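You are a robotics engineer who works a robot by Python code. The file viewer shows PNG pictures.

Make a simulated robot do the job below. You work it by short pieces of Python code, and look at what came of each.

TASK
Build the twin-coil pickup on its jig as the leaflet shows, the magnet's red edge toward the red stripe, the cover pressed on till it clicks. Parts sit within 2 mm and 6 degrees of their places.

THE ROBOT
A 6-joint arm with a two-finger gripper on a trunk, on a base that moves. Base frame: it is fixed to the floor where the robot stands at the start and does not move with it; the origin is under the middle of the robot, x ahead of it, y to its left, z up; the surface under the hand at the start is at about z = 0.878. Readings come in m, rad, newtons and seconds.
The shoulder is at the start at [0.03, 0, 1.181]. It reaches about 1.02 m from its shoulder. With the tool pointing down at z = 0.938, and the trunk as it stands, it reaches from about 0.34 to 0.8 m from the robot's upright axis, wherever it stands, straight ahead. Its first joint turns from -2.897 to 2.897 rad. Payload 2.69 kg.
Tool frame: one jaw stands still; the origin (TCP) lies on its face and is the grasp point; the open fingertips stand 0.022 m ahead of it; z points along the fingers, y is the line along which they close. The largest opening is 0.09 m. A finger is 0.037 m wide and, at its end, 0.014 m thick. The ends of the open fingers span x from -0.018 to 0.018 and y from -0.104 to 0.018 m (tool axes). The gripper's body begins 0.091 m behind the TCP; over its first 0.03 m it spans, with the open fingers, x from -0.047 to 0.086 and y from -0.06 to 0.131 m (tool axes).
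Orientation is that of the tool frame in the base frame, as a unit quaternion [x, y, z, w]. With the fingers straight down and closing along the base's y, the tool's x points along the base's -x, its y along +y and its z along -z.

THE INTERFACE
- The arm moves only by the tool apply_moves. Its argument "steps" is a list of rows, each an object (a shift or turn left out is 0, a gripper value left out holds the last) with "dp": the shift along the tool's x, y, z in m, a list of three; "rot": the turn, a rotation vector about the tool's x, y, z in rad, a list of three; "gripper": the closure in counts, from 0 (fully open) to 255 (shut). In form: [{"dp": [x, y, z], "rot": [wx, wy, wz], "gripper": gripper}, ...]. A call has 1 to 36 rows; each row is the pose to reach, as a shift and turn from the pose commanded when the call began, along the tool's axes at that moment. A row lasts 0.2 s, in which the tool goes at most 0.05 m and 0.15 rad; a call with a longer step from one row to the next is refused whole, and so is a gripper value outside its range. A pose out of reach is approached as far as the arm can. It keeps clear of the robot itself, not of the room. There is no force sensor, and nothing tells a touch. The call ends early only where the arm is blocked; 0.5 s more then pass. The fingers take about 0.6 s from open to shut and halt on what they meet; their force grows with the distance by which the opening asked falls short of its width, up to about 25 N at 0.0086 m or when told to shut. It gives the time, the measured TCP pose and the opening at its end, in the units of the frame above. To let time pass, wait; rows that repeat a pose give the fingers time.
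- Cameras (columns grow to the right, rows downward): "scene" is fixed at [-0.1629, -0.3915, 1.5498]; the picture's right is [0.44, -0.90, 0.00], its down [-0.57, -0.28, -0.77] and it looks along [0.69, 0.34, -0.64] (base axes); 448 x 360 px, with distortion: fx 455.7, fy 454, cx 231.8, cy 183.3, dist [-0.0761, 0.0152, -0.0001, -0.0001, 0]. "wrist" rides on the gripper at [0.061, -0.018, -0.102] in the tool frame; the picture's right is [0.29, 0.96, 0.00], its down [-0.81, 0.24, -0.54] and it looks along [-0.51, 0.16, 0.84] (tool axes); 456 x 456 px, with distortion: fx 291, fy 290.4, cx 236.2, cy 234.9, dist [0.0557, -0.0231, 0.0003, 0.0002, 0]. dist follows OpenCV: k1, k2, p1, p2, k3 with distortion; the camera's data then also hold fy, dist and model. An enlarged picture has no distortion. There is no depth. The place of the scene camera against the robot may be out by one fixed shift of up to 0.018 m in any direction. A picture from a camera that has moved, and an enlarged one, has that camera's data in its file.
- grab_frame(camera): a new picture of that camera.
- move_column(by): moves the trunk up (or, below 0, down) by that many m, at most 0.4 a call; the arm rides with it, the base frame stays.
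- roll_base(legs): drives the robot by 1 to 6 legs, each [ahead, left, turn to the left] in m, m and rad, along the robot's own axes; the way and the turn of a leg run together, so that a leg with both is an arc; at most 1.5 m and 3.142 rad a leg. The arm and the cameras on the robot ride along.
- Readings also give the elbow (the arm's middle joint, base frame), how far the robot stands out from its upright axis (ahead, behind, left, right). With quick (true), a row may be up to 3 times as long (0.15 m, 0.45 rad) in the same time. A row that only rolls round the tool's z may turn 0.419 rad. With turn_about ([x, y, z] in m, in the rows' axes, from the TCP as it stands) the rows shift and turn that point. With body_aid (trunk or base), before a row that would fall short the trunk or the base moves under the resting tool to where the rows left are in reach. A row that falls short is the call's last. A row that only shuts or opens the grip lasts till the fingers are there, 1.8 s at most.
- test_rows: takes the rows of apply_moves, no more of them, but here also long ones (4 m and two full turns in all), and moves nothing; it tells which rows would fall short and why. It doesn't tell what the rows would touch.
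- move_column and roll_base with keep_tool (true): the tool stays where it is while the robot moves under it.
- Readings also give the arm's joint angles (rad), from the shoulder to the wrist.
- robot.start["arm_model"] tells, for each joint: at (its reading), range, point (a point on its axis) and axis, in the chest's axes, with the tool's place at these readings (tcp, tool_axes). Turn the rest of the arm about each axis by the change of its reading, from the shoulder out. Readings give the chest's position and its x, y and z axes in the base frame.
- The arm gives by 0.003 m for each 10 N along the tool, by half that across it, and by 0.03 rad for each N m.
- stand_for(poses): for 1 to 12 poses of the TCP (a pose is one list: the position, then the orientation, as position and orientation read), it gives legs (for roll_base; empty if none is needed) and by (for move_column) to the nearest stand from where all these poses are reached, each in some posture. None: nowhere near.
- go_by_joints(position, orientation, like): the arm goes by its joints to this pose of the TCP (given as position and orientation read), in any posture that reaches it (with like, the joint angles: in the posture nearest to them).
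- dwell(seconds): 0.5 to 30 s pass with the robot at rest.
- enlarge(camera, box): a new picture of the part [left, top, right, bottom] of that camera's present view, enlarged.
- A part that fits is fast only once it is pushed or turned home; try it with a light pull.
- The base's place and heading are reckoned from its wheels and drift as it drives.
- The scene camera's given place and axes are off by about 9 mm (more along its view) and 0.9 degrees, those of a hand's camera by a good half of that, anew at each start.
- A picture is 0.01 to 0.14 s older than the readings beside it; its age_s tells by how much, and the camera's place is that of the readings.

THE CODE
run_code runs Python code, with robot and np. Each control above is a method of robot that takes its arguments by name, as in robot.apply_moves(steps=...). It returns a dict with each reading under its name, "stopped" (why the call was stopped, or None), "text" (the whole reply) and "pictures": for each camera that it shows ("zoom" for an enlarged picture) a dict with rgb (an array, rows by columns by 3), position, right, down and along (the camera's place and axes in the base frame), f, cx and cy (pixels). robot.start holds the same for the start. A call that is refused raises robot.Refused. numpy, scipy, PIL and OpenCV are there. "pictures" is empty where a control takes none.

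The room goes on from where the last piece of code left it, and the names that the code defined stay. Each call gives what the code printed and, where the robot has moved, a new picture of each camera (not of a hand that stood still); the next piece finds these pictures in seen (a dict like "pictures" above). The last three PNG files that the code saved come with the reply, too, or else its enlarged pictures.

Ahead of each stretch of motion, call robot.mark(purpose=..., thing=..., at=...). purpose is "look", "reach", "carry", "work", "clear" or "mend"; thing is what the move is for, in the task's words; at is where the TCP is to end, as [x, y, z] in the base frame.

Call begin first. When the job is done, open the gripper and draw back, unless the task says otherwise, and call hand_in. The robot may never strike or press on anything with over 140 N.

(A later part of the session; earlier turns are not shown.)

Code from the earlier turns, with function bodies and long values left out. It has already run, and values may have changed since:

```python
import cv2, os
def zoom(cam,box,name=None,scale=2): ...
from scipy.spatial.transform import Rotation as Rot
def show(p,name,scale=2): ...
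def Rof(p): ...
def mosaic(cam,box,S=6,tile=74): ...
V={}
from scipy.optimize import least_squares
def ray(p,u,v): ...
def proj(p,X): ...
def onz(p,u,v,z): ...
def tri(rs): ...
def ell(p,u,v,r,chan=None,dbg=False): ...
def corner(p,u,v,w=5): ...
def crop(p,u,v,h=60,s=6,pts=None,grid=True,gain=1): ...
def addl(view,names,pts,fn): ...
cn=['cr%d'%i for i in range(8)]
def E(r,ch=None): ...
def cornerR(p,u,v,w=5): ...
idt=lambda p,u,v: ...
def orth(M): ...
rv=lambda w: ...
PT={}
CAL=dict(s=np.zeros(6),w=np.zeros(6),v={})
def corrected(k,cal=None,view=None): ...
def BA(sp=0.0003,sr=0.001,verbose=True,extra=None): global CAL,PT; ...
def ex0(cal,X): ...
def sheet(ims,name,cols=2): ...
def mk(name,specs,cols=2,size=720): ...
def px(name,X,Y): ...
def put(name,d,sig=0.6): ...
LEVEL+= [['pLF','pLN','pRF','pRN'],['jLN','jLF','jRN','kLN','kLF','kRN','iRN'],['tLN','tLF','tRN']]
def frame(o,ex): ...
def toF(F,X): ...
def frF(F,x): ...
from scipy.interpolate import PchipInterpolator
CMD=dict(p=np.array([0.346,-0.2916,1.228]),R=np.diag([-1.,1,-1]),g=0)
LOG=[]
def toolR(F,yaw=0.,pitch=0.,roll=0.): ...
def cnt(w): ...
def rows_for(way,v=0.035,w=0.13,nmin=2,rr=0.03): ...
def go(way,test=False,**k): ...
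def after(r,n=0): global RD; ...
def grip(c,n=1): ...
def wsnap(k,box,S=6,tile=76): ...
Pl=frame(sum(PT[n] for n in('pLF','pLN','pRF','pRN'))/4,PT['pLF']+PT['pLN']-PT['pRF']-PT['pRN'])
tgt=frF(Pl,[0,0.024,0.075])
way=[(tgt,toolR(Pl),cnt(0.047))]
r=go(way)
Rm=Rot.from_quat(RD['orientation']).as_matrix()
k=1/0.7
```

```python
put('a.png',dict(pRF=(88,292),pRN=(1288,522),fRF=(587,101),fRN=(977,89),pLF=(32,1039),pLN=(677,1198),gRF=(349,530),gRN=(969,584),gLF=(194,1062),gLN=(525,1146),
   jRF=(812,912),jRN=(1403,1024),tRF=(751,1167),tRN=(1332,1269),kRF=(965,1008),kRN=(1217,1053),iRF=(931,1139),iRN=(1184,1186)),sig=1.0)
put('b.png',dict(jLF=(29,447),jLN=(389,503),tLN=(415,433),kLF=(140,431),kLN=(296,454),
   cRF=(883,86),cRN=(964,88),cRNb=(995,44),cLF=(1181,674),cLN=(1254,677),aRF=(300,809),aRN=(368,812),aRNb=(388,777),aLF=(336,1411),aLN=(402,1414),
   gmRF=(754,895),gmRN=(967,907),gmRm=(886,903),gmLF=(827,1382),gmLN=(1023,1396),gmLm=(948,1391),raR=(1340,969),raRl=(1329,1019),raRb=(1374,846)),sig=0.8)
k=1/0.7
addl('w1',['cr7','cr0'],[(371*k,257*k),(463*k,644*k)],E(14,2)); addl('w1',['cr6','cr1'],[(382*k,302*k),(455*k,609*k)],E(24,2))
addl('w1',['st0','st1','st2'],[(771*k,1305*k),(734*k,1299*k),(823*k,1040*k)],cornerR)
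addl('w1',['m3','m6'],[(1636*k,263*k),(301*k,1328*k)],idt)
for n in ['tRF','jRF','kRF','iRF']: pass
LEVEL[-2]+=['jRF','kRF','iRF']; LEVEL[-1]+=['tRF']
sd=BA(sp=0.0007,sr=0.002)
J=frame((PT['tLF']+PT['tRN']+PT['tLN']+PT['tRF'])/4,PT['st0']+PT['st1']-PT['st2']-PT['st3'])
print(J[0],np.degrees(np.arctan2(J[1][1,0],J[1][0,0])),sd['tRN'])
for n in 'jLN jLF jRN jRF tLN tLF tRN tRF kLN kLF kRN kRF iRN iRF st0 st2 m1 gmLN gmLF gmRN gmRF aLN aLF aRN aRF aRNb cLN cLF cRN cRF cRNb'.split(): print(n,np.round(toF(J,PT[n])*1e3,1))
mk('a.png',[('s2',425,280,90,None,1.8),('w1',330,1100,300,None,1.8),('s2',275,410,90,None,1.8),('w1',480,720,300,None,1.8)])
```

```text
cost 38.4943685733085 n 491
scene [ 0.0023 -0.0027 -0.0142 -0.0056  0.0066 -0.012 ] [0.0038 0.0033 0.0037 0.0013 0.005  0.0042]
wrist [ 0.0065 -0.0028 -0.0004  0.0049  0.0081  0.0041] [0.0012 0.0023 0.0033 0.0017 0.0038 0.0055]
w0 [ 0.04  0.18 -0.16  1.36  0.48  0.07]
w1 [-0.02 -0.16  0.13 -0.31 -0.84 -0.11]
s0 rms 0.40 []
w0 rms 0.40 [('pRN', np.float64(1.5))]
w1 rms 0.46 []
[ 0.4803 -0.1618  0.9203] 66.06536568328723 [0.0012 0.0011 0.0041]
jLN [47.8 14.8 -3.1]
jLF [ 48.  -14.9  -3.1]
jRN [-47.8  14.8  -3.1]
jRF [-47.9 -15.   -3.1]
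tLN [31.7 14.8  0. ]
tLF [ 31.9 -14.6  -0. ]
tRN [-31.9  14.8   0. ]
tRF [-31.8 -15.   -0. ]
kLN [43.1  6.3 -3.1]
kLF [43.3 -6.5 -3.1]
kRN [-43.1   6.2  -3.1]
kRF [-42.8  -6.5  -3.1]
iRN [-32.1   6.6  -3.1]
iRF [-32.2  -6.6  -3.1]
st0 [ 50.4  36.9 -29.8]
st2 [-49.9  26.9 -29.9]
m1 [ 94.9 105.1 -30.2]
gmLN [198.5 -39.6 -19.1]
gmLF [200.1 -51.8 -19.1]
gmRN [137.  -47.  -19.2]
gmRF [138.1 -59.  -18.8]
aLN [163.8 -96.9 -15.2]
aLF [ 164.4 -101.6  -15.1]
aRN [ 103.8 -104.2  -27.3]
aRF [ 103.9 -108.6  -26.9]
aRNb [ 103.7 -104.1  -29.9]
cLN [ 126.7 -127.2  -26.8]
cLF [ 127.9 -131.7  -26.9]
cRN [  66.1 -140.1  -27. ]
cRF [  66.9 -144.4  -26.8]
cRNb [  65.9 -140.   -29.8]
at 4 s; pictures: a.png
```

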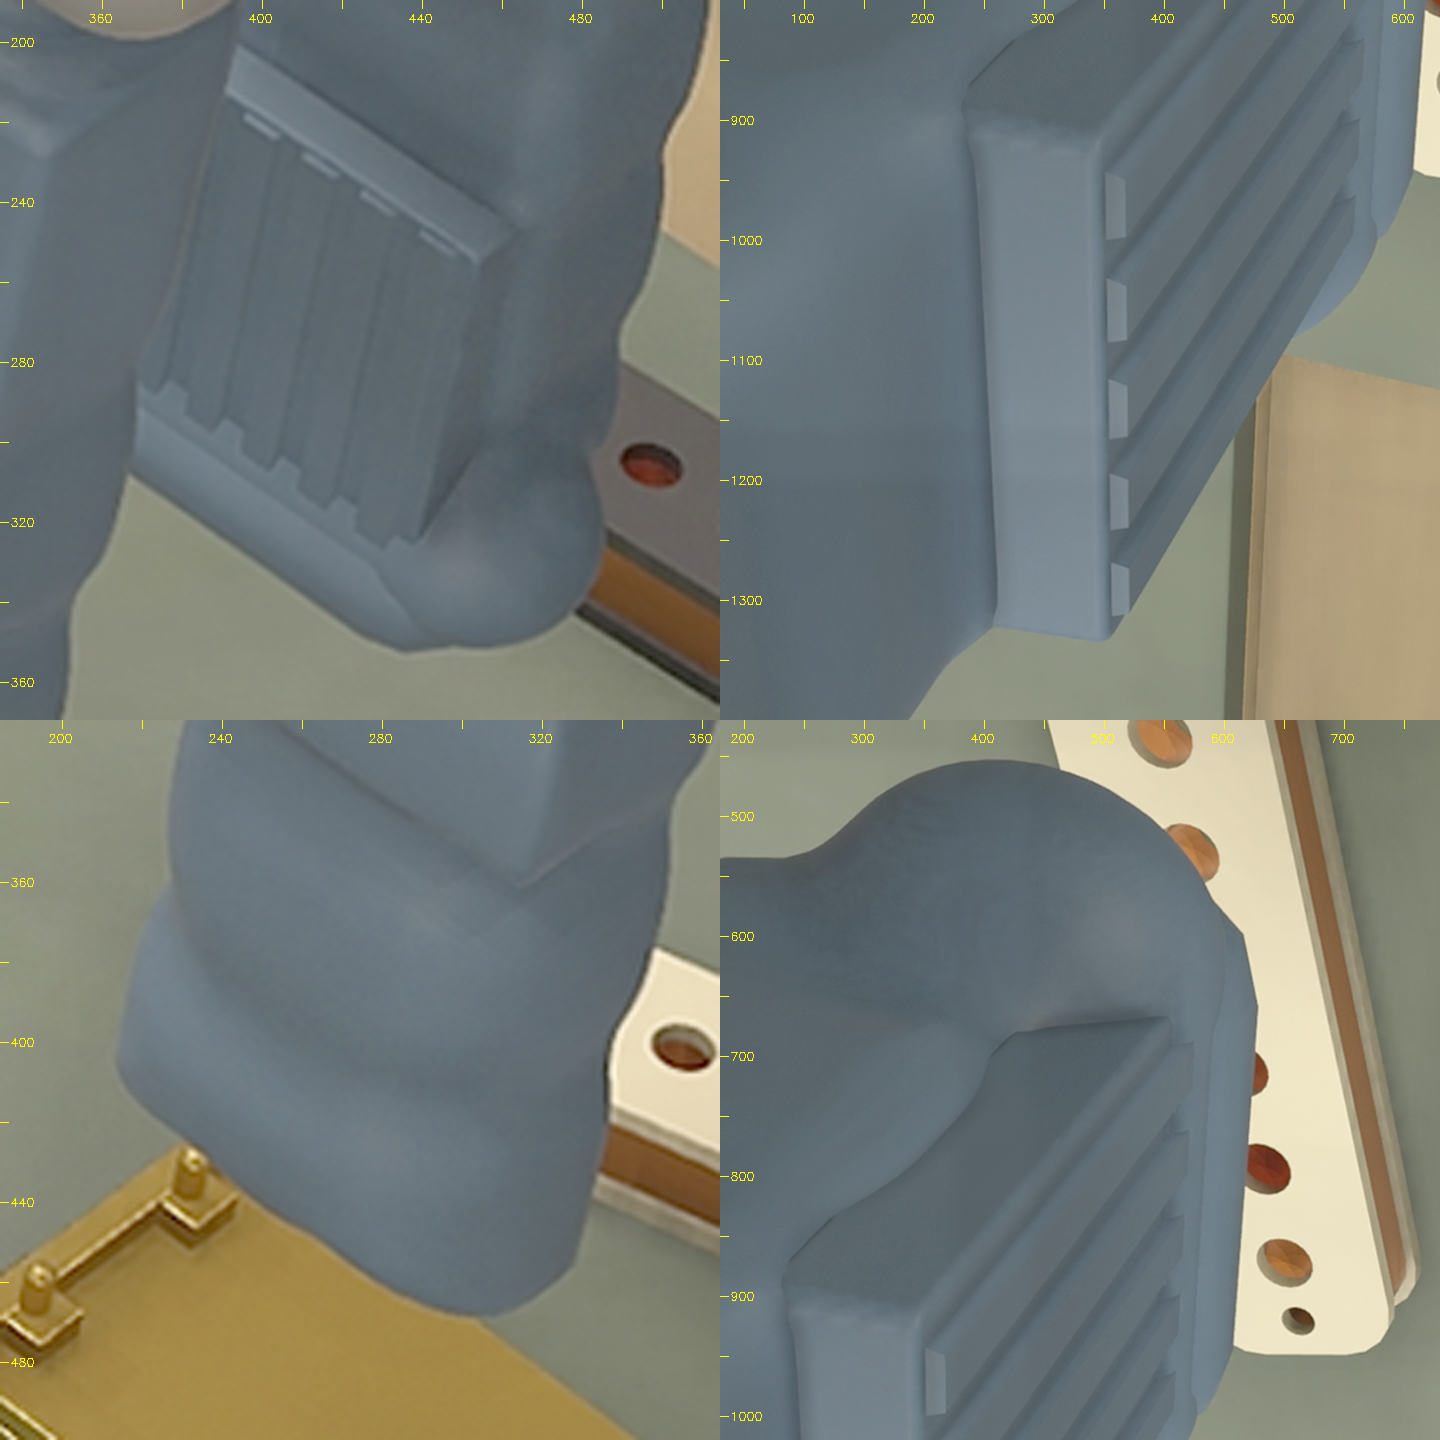

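```python
CAMT=np.array([0.061,-0.018,-0.102])
def toolpose(k):
    """tool pose belonging to the corrected wrist view k (nominal mount + fitted mount error)"""
    q=corrected(k); c=CAL['w']; Rn=rv(c[3:])@Rof(q); pn=q['position']-Rn.T@c[:3]
    Rt=Rn.T@RCT; return pn-Rt@CAMT,Rt
Rm=Rot.from_quat(RD['orientation']).as_matrix()
RCT=orth(np.array([[0.2876,0.9577,0.0],[-0.8086,0.2428,-0.536],[-0.5133,0.1542,0.8443]]))
T1=toolpose('w1'); print(T1[0],CMD['p'],Rot.from_matrix(T1[1]@CMD['R'].T).as_rotvec())
S2=corrected('s2'); W1=corrected('w1')
def tt(a,b,nm):
    X,e=tri([ray(S2,*a),ray(W1,*b)]); print(nm,np.round(toF(T1,X)*1e3,1),np.round(e[0]*2e3,2)); return toF(T1,X)
P=lambda X,Y: px('a.png',X,Y)[1]
tt(P(478,262),P(1100,143),'pad top near')
tt(P(457,254),P(1105,172),'rib1 base near')
tt(P(423,229),P(1106,240),'rib1 base far')
tt(P(283,137),P(1110,474),'rib4 base near')
tt(P(418,541),P(1170,1018),'pad bottom near')
tt(P(386,549),P(1193,1042),'rib1 bottom')
tt(P(574,1266),(962/.7,509/.7),'fixed tip near')
# bulb as a sphere
sil=[(S2,P(*q)) for q in [(590,450),(605,500),(606,550),(580,605),(540,635),(490,648)]]+[(W1,P(*q)) for q in [(850,823),(900,785),(950,765),(1000,759),(1060,770),(1120,796),(1170,840),(1200,878)]]
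def f(x): return [np.linalg.norm(np.cross(frF(T1,x[:3])-ray(v,*uv)[0],ray(v,*uv)[1]))-x[3] for v,uv in sil]
s=least_squares(f,[0.01,-0.05,0.01,0.008]); print('bulb',s.x*1e3,np.round(s.fun*1e3,2))
print('cam in tool',toF(T1,W1['position']))
def tray(v,T,u,vv):
    o,d=ray(v,u,vv); return toF(T,o),T[1].T@d
for nm,uv in dict(padtipnear=(946,523),padtopnear=(952,972),padtopfar=(832,1266),fingertipnear=(962,509)).items():
    o,d=tray(W1,T1,uv[0]/.7,uv[1]/.7)
    print(nm,[np.round((o+d*(x-o[0])/d[0])*1e3,1) for x in (0.018,0.015,0.012,-0.015,-0.018)])
```

```text
[ 0.3964 -0.3309  0.98  ] [ 0.3962 -0.3325  0.9796] [-0.0026  0.0031 -0.002 ]
pad top near [ 14.2 -46.5 -29.6] 0.02
rib1 base near [ 12.4 -46.7 -28.9] 0.0
rib1 base far [  9.4 -46.5 -29.3] 0.0
rib4 base near [ -3.1 -46.6 -29.1] 0.06
pad bottom near [ 14.5 -48.5   0.1] 0.01
rib1 bottom [ 12.4 -48.1   2.3] 0.06
fixed tip near [17.9  2.2 17.8] 0.13
bulb [ 14.1245 -57.0004   3.6873   9.4291] [ 0.24 -0.13  0.    0.14  0.12  0.1  -0.13 -0.14 -0.02  0.06 -0.02 -0.01 -0.15 -0.07]
cam in tool [ 0.0653 -0.0125 -0.1008]
padtipnear [array([18. ,  0.5, 12.7]), array([15. ,  1.3, 19.9]), array([12. ,  2.1, 27.1]), array([-15. ,   9.5,  91.8]), array([-18. ,  10.3,  99. ])]
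padtopnear [array([ 18. ,   1.3, -50.1]), array([ 15. ,   2.1, -46.9]), array([ 12. ,   3. , -43.7]), array([-15. ,  10.9, -14.7]), array([-18. ,  11.7, -11.5])]
padtopfar [array([ 18. ,  -4. , -69.2]), array([ 15. ,  -3.5, -67.2]), array([ 12. ,  -2.9, -65.2]), array([-15. ,   1.9, -47.2]), array([-18. ,   2.4, -45.2])]
fingertipnear [array([18. ,  2.2, 17.4]), array([15. ,  3.1, 24.9]), array([12. ,  4. , 32.4]), array([-15. ,  12.4,  99.8]), array([-18. ,  13.3, 107.3])]
at 4 s; pictures: none, as the robot has not moved
```

```python
def enh(im,lo=1,hi=99):
    g=im.astype(float); m=(g[...,2]>g[...,0]+8)
    a,b=np.percentile(g[m].mean(1),[lo,hi]); return np.clip((g.mean(2)-a)/(b-a)*215+20,0,255).astype(np.uint8)[...,None].repeat(3,2)
pz=robot.enlarge(camera='wrist',box=[40,130,120,210])['pictures']['zoom']
pz2=robot.enlarge(camera='wrist',box=[50,190,126,266])['pictures']['zoom']
pz3=robot.enlarge(camera='wrist',box=[205,180,281,256])['pictures']['zoom']
f=lambda p: cv2.resize(enh(cv2.GaussianBlur(p['rgb'],(0,0),0.8)),(720,720),interpolation=cv2.INTER_CUBIC)
sheet([f(pz),f(pz2),f(pz3),enh(crop(V['s2'],430,300,70,720/140,grid=False))],'a.png')
mk('b.png',[('s1',745,575,90,None,1.8),('s1',650,350,60,None,1.8),('s1',425,560,70,None,1.8),('s1',440,440,70,None,1.8)])
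```

```text
at 4 s; pictures: a.png, b.png
```

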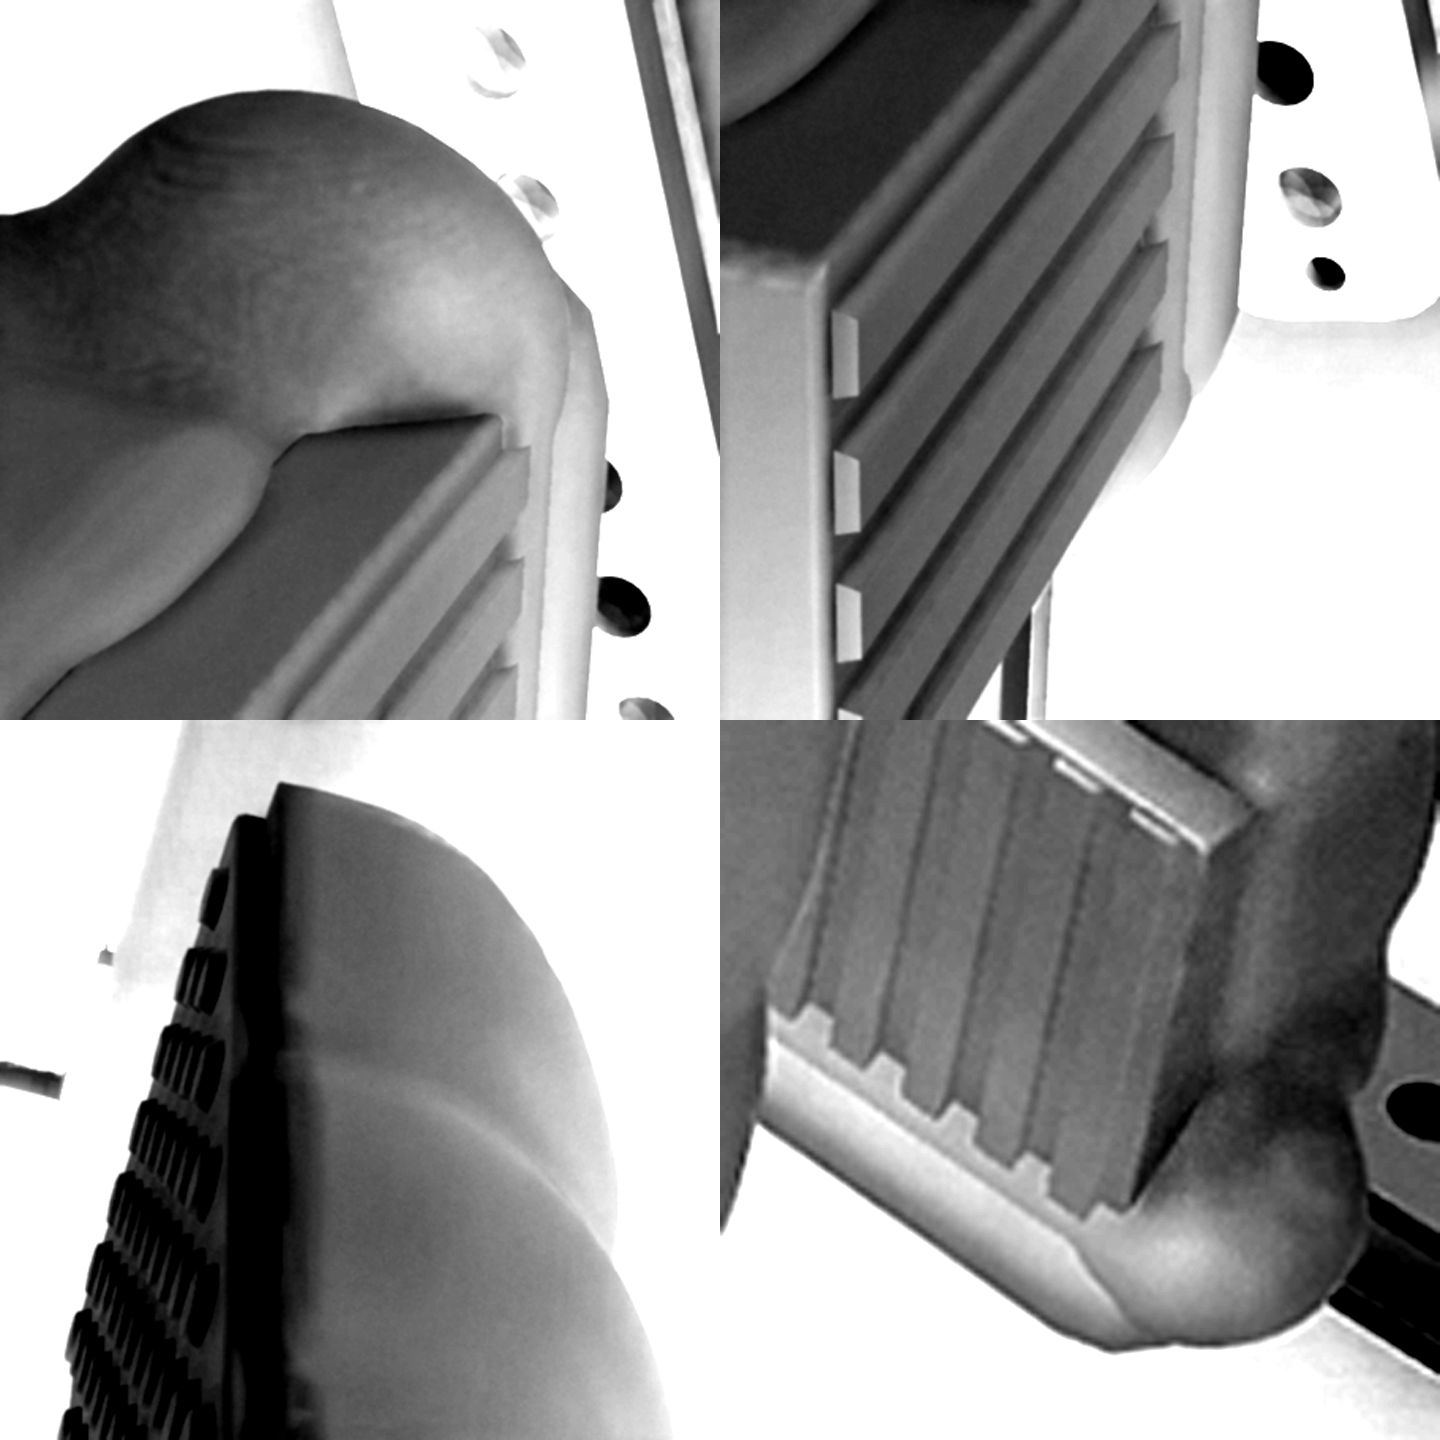

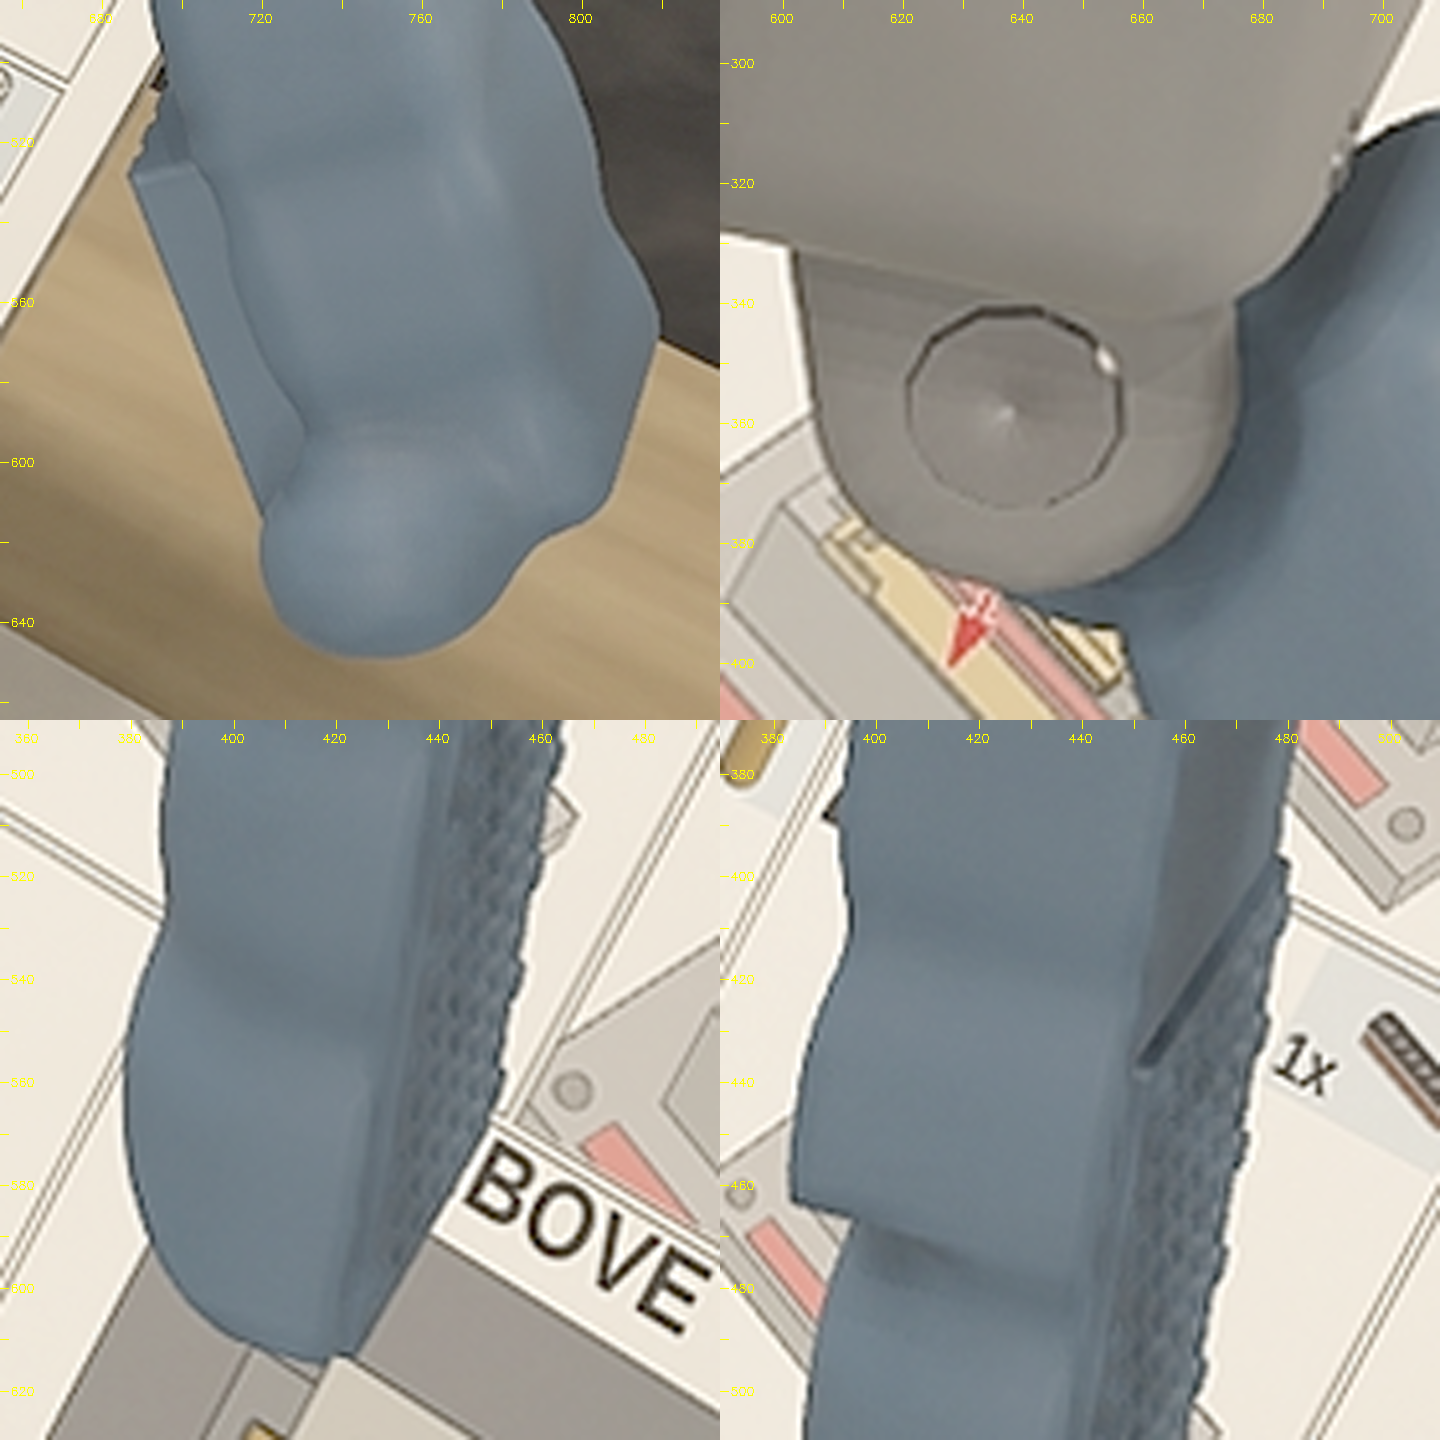

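```python
def like(p,k):
    q=dict(corrected(k)); q.update(f=p['f'],cx=p['cx'],cy=p['cy'],rgb=p['rgb']); return q
Z1=like(pz,'w1'); Z2=like(pz2,'w1'); sc=456/720
rays=[tray(Z1,T1,608*sc,405*sc),tray(Z1,T1,586*sc,719*sc),tray(Z2,T1,(1258-720)*sc,2*sc),tray(Z2,T1,(1238-720)*sc,305*sc)]
rs=[tray(S2,T1,360+(X-720)*140/720,230+(Y-720)*140/720) for X,Y in [(762,1122),(900,1219),(1050,1324)]]
def dist2(o,d,c):
    n=np.array([d[2],-d[1]]); n/=np.linalg.norm(n); return abs((c-o[1:])@n)
for r_ in (0.005,0.006,0.007,0.008):
    s=least_squares(lambda c:[dist2(o,d,c)-r_ for o,d in rays+rs],[-0.056,0.006]); print(r_,s.x*1e3,np.round(s.fun*1e3,2))
T0=toolpose('w0'); S1=corrected('s1'); W0=corrected('w0')
def atx(v,T,uv,x):
    o,d=tray(v,T,*uv); return o+d*(x-o[0])/d[0]
Q=lambda X,Y: px('b.png',X,Y)[1]
a0=atx(S1,T0,Q(133,178),0.0142); b0=atx(S1,T0,Q(378,545),0.0141); e0=atx(S1,T0,Q(263,520),0.0143)
print('open: pad top',a0*1e3,'bulb',b0*1e3,'pad edge',e0*1e3,'hinge cap',[atx(S1,T0,Q(1008,412),x)*1e3 for x in(0.015,0.02,0.025)])
a1=np.array([-46.5,-29.6])/1e3; b1=np.array([-57,3.7])/1e3
th=np.arctan2(*(b0-a0)[1:])-np.arctan2(*(b1-a1)); th2=np.arctan2(*(e0-a0)[1:])-np.arctan2(-2,29.7); print(np.degrees([th,th2]),np.linalg.norm(b0-a0),np.linalg.norm(b1-a1))
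for t_ in (th,th2):
    M=np.array([[np.cos(t_),np.sin(t_)],[-np.sin(t_),np.cos(t_)]]); print('hinge',np.linalg.solve(np.eye(2)-M,a0[1:]-M@a1)*1e3)
# fixed pad corners, scene s1 with wrist w0 (same tool pose)
def t0(a,b,nm):
    X,e=tri([ray(S1,*a),ray(W0,*b)]); print(nm,np.round(toF(T0,X)*1e3,1),np.round(e[0]*2e3,2))
off=np.array([V['w0']['cx']-V['w1']['cx'],V['w0']['cy']-V['w1']['cy']])
t0(Q(1143,1068),np.array([950,972])/.7+off,'pad top near')
t0(Q(1283,857),np.array([832,1266])/.7+off,'pad top far')
t0(Q(330,1362),np.array([962,509])/.7+off,'tip near')
t0(Q(352,1352),np.array([946,523])/.7+off,'pad tip near')
```

```text
0.005 [-52.2825   8.5491] [-0.03  0.04 -0.06  0.05 -0.05  0.01  0.04]
0.006 [-53.1692   8.0362] [-0.03  0.04 -0.06  0.05 -0.05  0.01  0.04]
0.007 [-54.0559   7.5233] [-0.03  0.04 -0.06  0.05 -0.05  0.01  0.04]
0.008 [-54.9425   7.0104] [-0.03  0.04 -0.06  0.05 -0.05  0.01  0.04]
open: pad top [ 14.2    -73.6341 -36.2259] bulb [ 14.1    -98.1459 -10.3165] pad edge [ 14.3    -89.6112  -9.9966] hinge cap [array([ 15.    , -47.7237, -87.0174]), array([ 20.    , -48.3025, -89.4689]), array([ 25.    , -48.8813, -91.9203])]
[-25.9115 -27.4943] 0.03566694390247373 0.03491618535865566
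hinge [-45.6665 -91.8861]
hinge [-46.5254 -88.3688]
pad top near [ 17.4   1.1 -49.4] 0.44
pad top far [-12.    1.1 -49.3] 0.59
tip near [17.9  1.9 17.4] 0.53
pad tip near [15.9  0.9 17.6] 0.27
at 4 s; pictures: none, as the robot has not moved
```

```python
CH=toF(T1,W1['position']); RCH=Rof(W1)@T1[1]     # wrist camera in my hand frame (frozen)
def handpose(q):
    R=Rof(q).T@RCH; return q['position']-R@CH,R
def capz(w): return -0.0887+np.sqrt(0.0965**2-(w+0.007-0.0003-0.0473)**2)
ACT=handpose(W1)
def aim(p,R,act=None,cmd=None):
    """command that brings the hand frame to (p,R), from the present offset between command and hand"""
    a=act or ACT; c=cmd or (CMD['p'],CMD['R'])
    return np.asarray(p)+(c[0]-a[0]),R@a[1].T@c[1]
def place(F,xf,R,xh):
    "hand position that puts hand point xh at point xf of frame F"
    return frF(F,xf)-R@np.asarray(xh)
Pl=frame(sum(PT[n] for n in('pLF','pLN','pRF','pRN'))/4,PT['pLF']+PT['pLN']-PT['pRF']-PT['pRN'])
for n in 'pLF pLN pRF pRN fRF fRN gLF gLN gRF gRN m2'.split(): print(n,np.round(toF(Pl,PT[n])*1e3,2))
Rg=toolR(Pl,roll=np.radians(3))
print('capsule vs tip heights',(Rg@[0,-0.044,capz(0.037)])[2],(Rg@[0,0,0.019])[2])
Rg=toolR(Pl,roll=np.radians(-3))
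print('capsule vs tip heights',(Rg@[0,-0.044,capz(0.037)])[2],(Rg@[0,0,0.019])[2])
```

```text
pLF [ 34.38 -18.52   0.01]
pLN [34.43 18.52 -0.  ]
pRF [-34.44 -18.6    0.02]
pRN [-34.37  18.6   -0.03]
fRF [-42.    -6.   -14.98]
fRN [-42.01   5.94 -14.75]
gLF [30.95 -9.23  4.12]
gLN [30.97  9.28  4.25]
gRF [-30.86  -9.23   4.3 ]
gRN [-30.79   9.24   4.08]
m2 [ 93.88 112.59 -16.52]
capsule vs tip heights -0.0054194467166851215 -0.0189739611603369
capsule vs tip heights -0.01002501086606418 -0.0189739611603369
at 4 s; pictures: none, as the robot has not moved
```

```python
def handR(F,yaw=0.,lean=0.,pitch=0.): return toolR(F,yaw,pitch,-np.radians(lean))
Rg=handR(Pl,lean=3)
pg=place(Pl,[0,0.01855+0.0015,-0.00375],Rg,[0,0.0003,0.010])
p,R=aim(pg,Rg)
robot.mark(purpose='reach',thing='base plate',at=[float(x) for x in p])
r=go([(p+[0,0,0.02],R,cnt(0.0435),0.025),(p,R,None,0.012)])
wsnap('w2',[60,40,400,400]); show(V['w2'],'a.png',0.6)
```

```text
rows 5 t 5.6 stopped None pos [0.3936, -0.3298, 0.9122] pos-cmd mm [-0.6  1.2 -0.3] rot mrad [-2.5 -0.2  1.2] width 0.0444
at 6 s; pictures: scene, wrist, a.png
```

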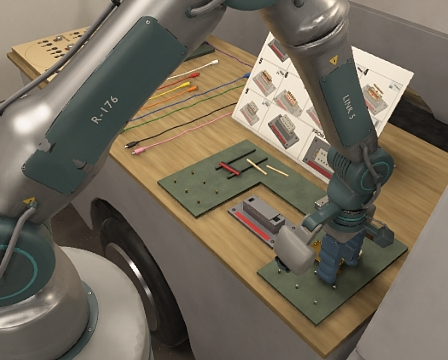

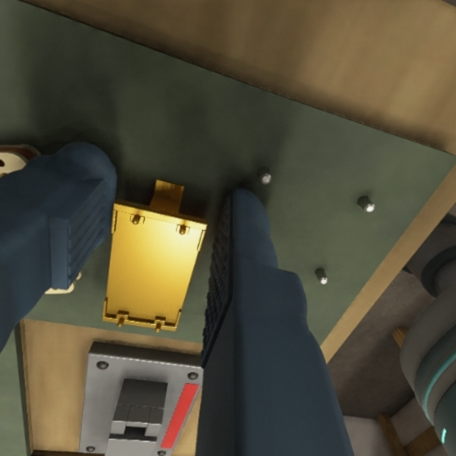

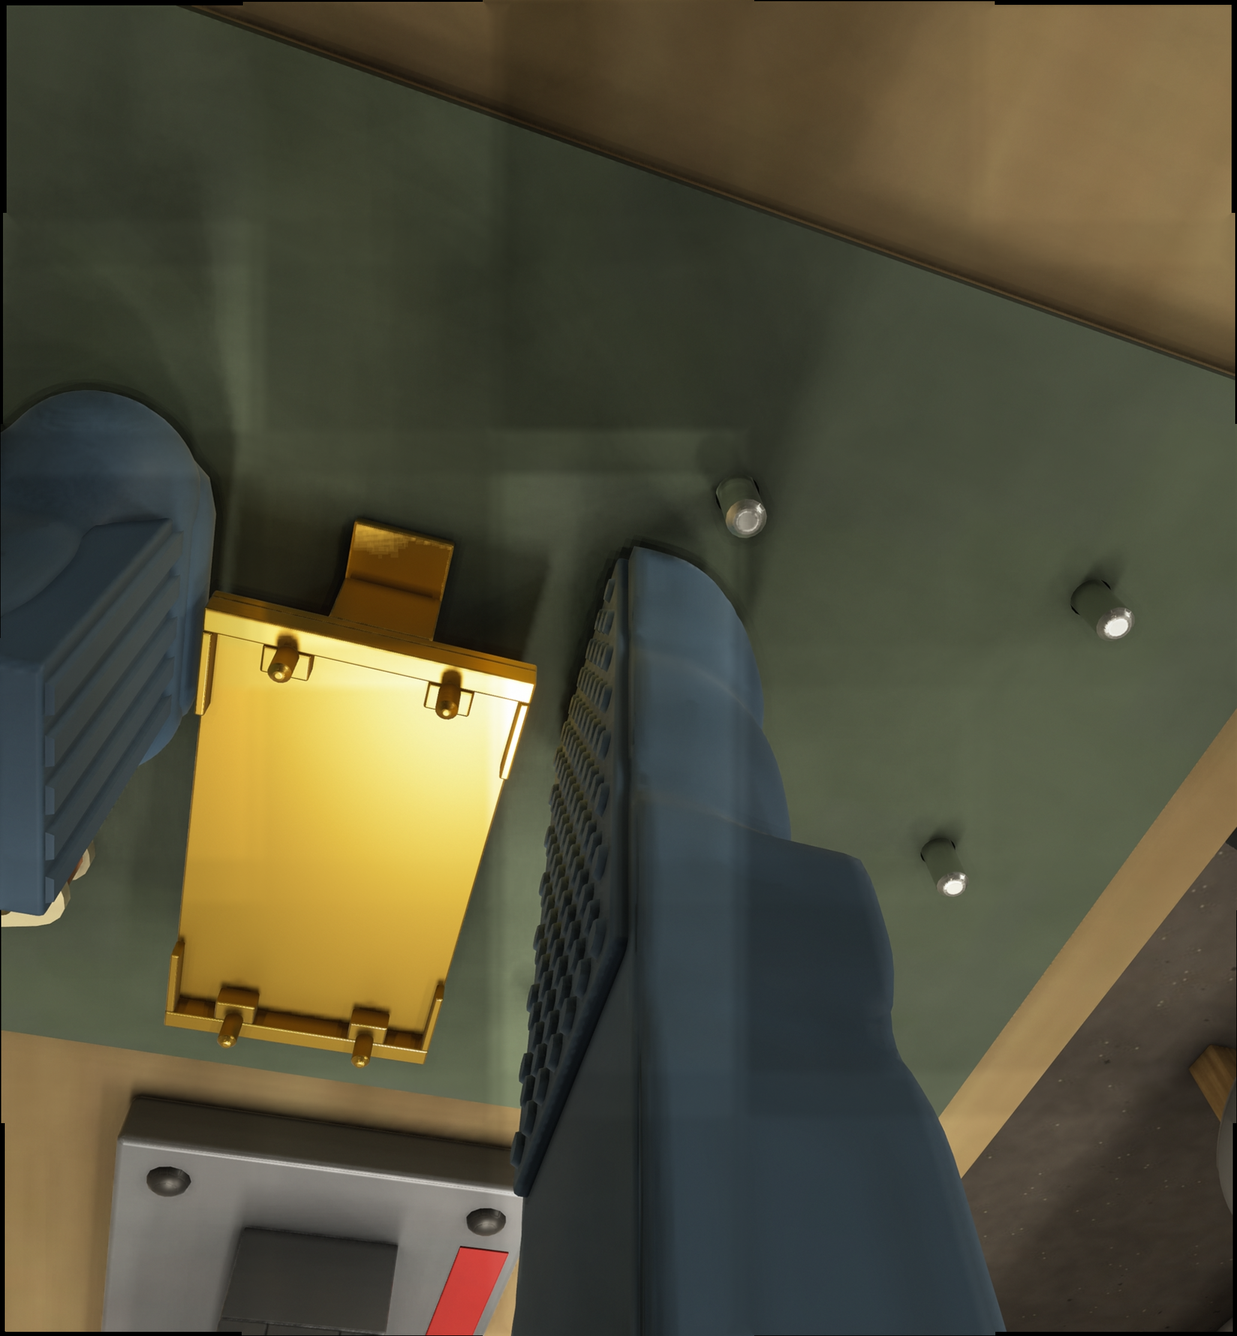

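```python
def pp(k,names): return proj(corrected(k),np.array([PT[n] for n in names]))
nn=['pRF','pRN','pLF','pLN','fRF','fRN','gRF','gRN','gLF','gLN','st2','st3']
q=pp('w2',nn); k=1/0.6
mk('a.png',[('w2',290*k,600*k,180,q),('w2',470*k,630*k,180,q),('w2',295*k,1020*k,240,q),('w2',400*k,1230*k,200,q)])
print(V['w2']['cx'],V['w2']['cy'],V['w1']['cx'],V['w1']['cy'])
H2=handpose(corrected('w2')); print(H2[0],pg, toF(H2,np.array([PT[n] for n in nn[:4]]))*1e3)
```

```text
1068.1938461538462 1201.0126510466898 1383.7474553268491 1015.8003414911782
[ 0.3925 -0.3281  0.9132] [ 0.3944 -0.3294  0.9129] [[ 35.0205 -40.2254   4.3603]
 [ 34.8103  -3.0829   6.2822]
 [-33.804  -40.4254   4.6483]
 [-33.9884  -3.4341   6.5231]]
at 6 s; pictures: a.png
```

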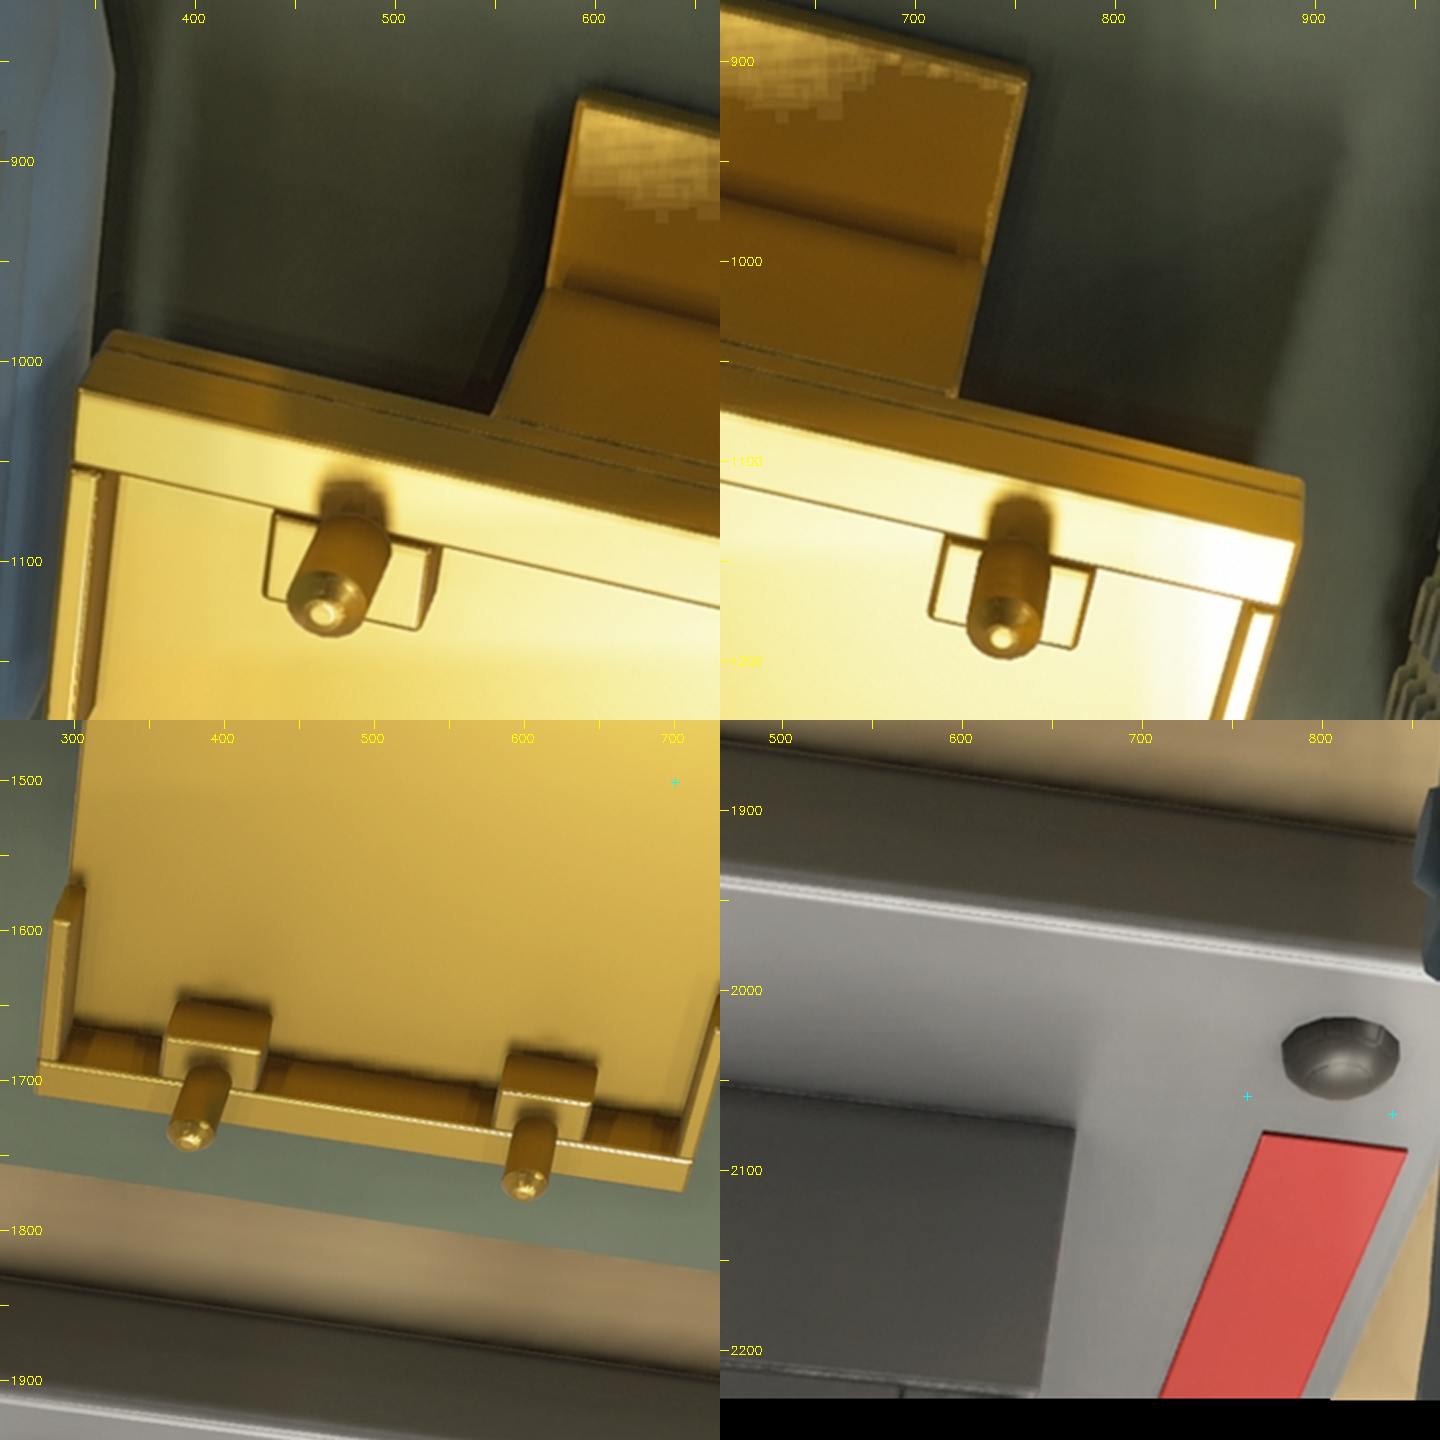

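```python
put('a.png',dict(st2=(1262,1131),st3=(1409,1150)),sig=1.2)
obsP={n:px('a.png',*v)[1] for n,v in dict(pRF=(78,390),pRN=(1298,542),pLF=(35,1094),pLN=(684,1192),fRF=(581,106),fRN=(1027,82),gRF=(323,612),gRN=(1001,637),gLF=(188,1138),gLN=(524,1188)).items()}
MP={n:toF(Pl,PT[n]) for n in obsP}
def fitpose(q,model,obs,F0,dof=range(6),sig=1.0,prior=None):
    names=list(obs); M=np.array([model[n] for n in names]); U=np.array([obs[n] for n in names]); dof=list(dof)
    def mkF(x):
        d=np.zeros(6); d[dof]=x; return F0[0]+F0[1]@d[:3],F0[1]@rv(d[3:])
    def f(x):
        F=mkF(x); r=((proj(q,F[0]+M@F[1].T)-U)/sig).ravel()
        return r if prior is None else np.r_[r,x/np.array(prior)[dof]]
    s=least_squares(f,np.zeros(len(dof)),x_scale=1e-3,loss='soft_l1',f_scale=2.)
    print('fit rms px %.2f'%np.sqrt((s.fun[:2*len(names)]**2).mean()*sig**2),'delta',np.round(s.x*1e3,2)); return mkF(s.x)
W2=corrected('w2'); Pl2=fitpose(W2,MP,obsP,(frF(Pl,[0.03,0,0]),Pl[1]))
H2=handpose(W2); print('plate in hand',toF(H2,Pl2[0])*1e3,Rot.from_matrix((H2[1]@np.diag([-1.,1,-1])).T@Pl2[1]).as_rotvec(degrees=True))
print('plate in old frame',toF(Pl,Pl2[0])*1e3,Rot.from_matrix(Pl[1].T@Pl2[1]).as_rotvec(degrees=True))
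V['s3']=mosaic('scene',[155,135,410,325]); show(V['s3'],'a.png',0.8)
p=zoom('wrist',[0,125,76,201]); q=like(p,'w2'); V['tmp']=q
mk('b.png',[('tmp',228,228,228,proj(q,np.array([PT[n] for n in cn])))])
```

```text
fit rms px 1.26 delta [ 1.7  -2.53  1.26  1.48 -2.42 -2.64]
plate in hand [-31.1829 -24.3777   4.1969] [-2.7982  0.0897 -0.3719]
plate in old frame [31.6974 -2.525   1.2566] [ 0.0849 -0.1389 -0.1512]
at 6 s; pictures: a.png, b.png
```

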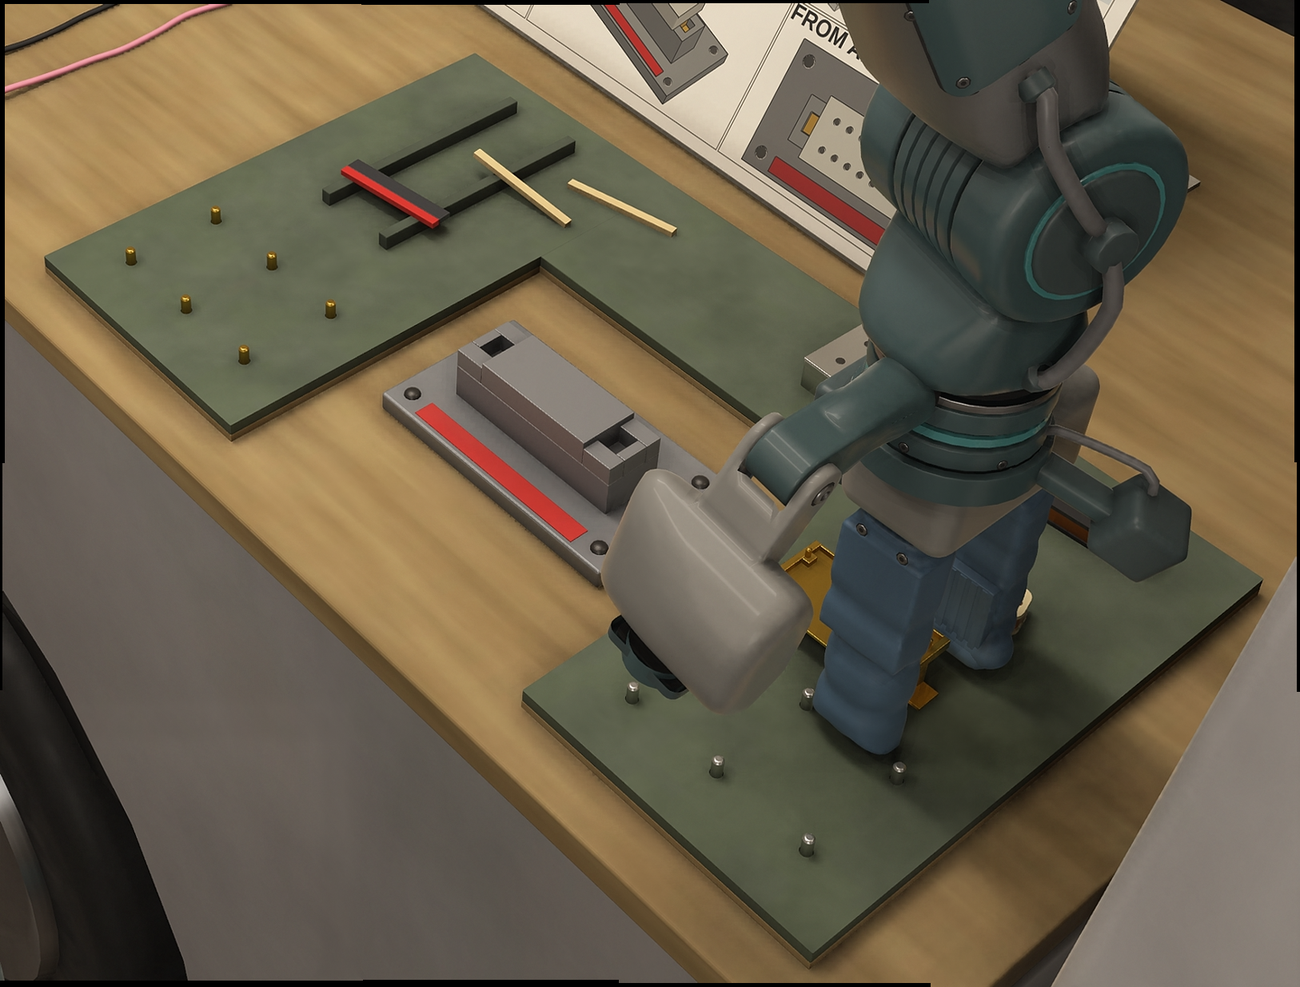

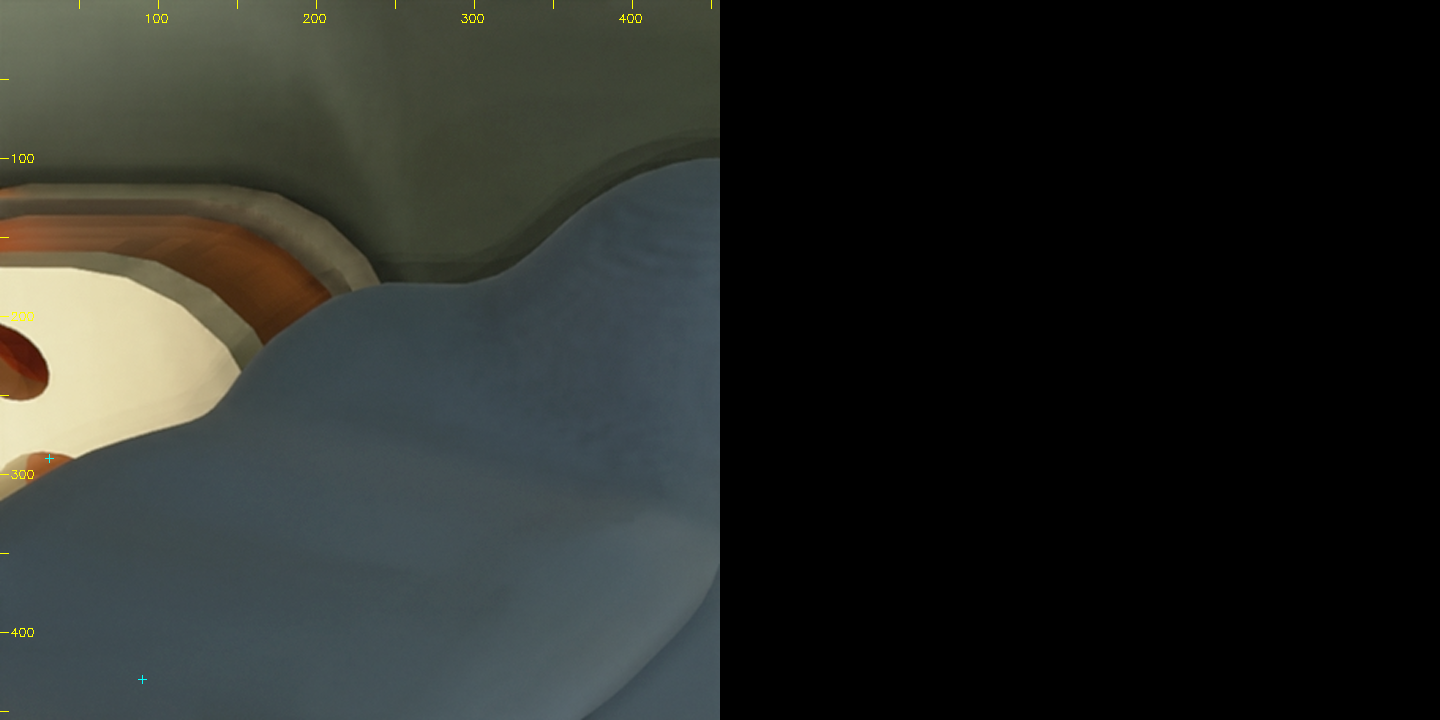

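```python
SP=[(904,780),(1011,867),(1125,959),(791,859),(898,951),(1011,1049)]; WP=[(824,727),(680,606),(526,476),(961,568),(816,435),(659,291)]
BS=[(269,263),(340,320),(413,380),(163,314),(232,373),(305,437)]; BW=[(1639,1416),(1552,1343),(1461,1265),(1776,1320),(1690,1240),(1598,1156)]
spec=[('s0',u,v+4,20) for u,v in SP]+[('w0',u,v,20) for u,v in WP]+[('s0',u,v+4,20) for u,v in BS]+[('w0',u-3,v-4,20) for u,v in BW]
spec+=[('w1',u/.7,v/.7,45) for u,v in [(1072,308),(1375,403),(1255,645)]]+[('w2',u/.6,v/.6,60) for u,v in [(743,510),(1105,612),(946,870)]]
spec+=[('w1',u/.7,v/.7,40) for u,v in [(673,1458),(647,1532),(624,1598)]]
mk('a.png',spec,cols=6,size=240)
```

```text
at 6 s; pictures: a.png
```

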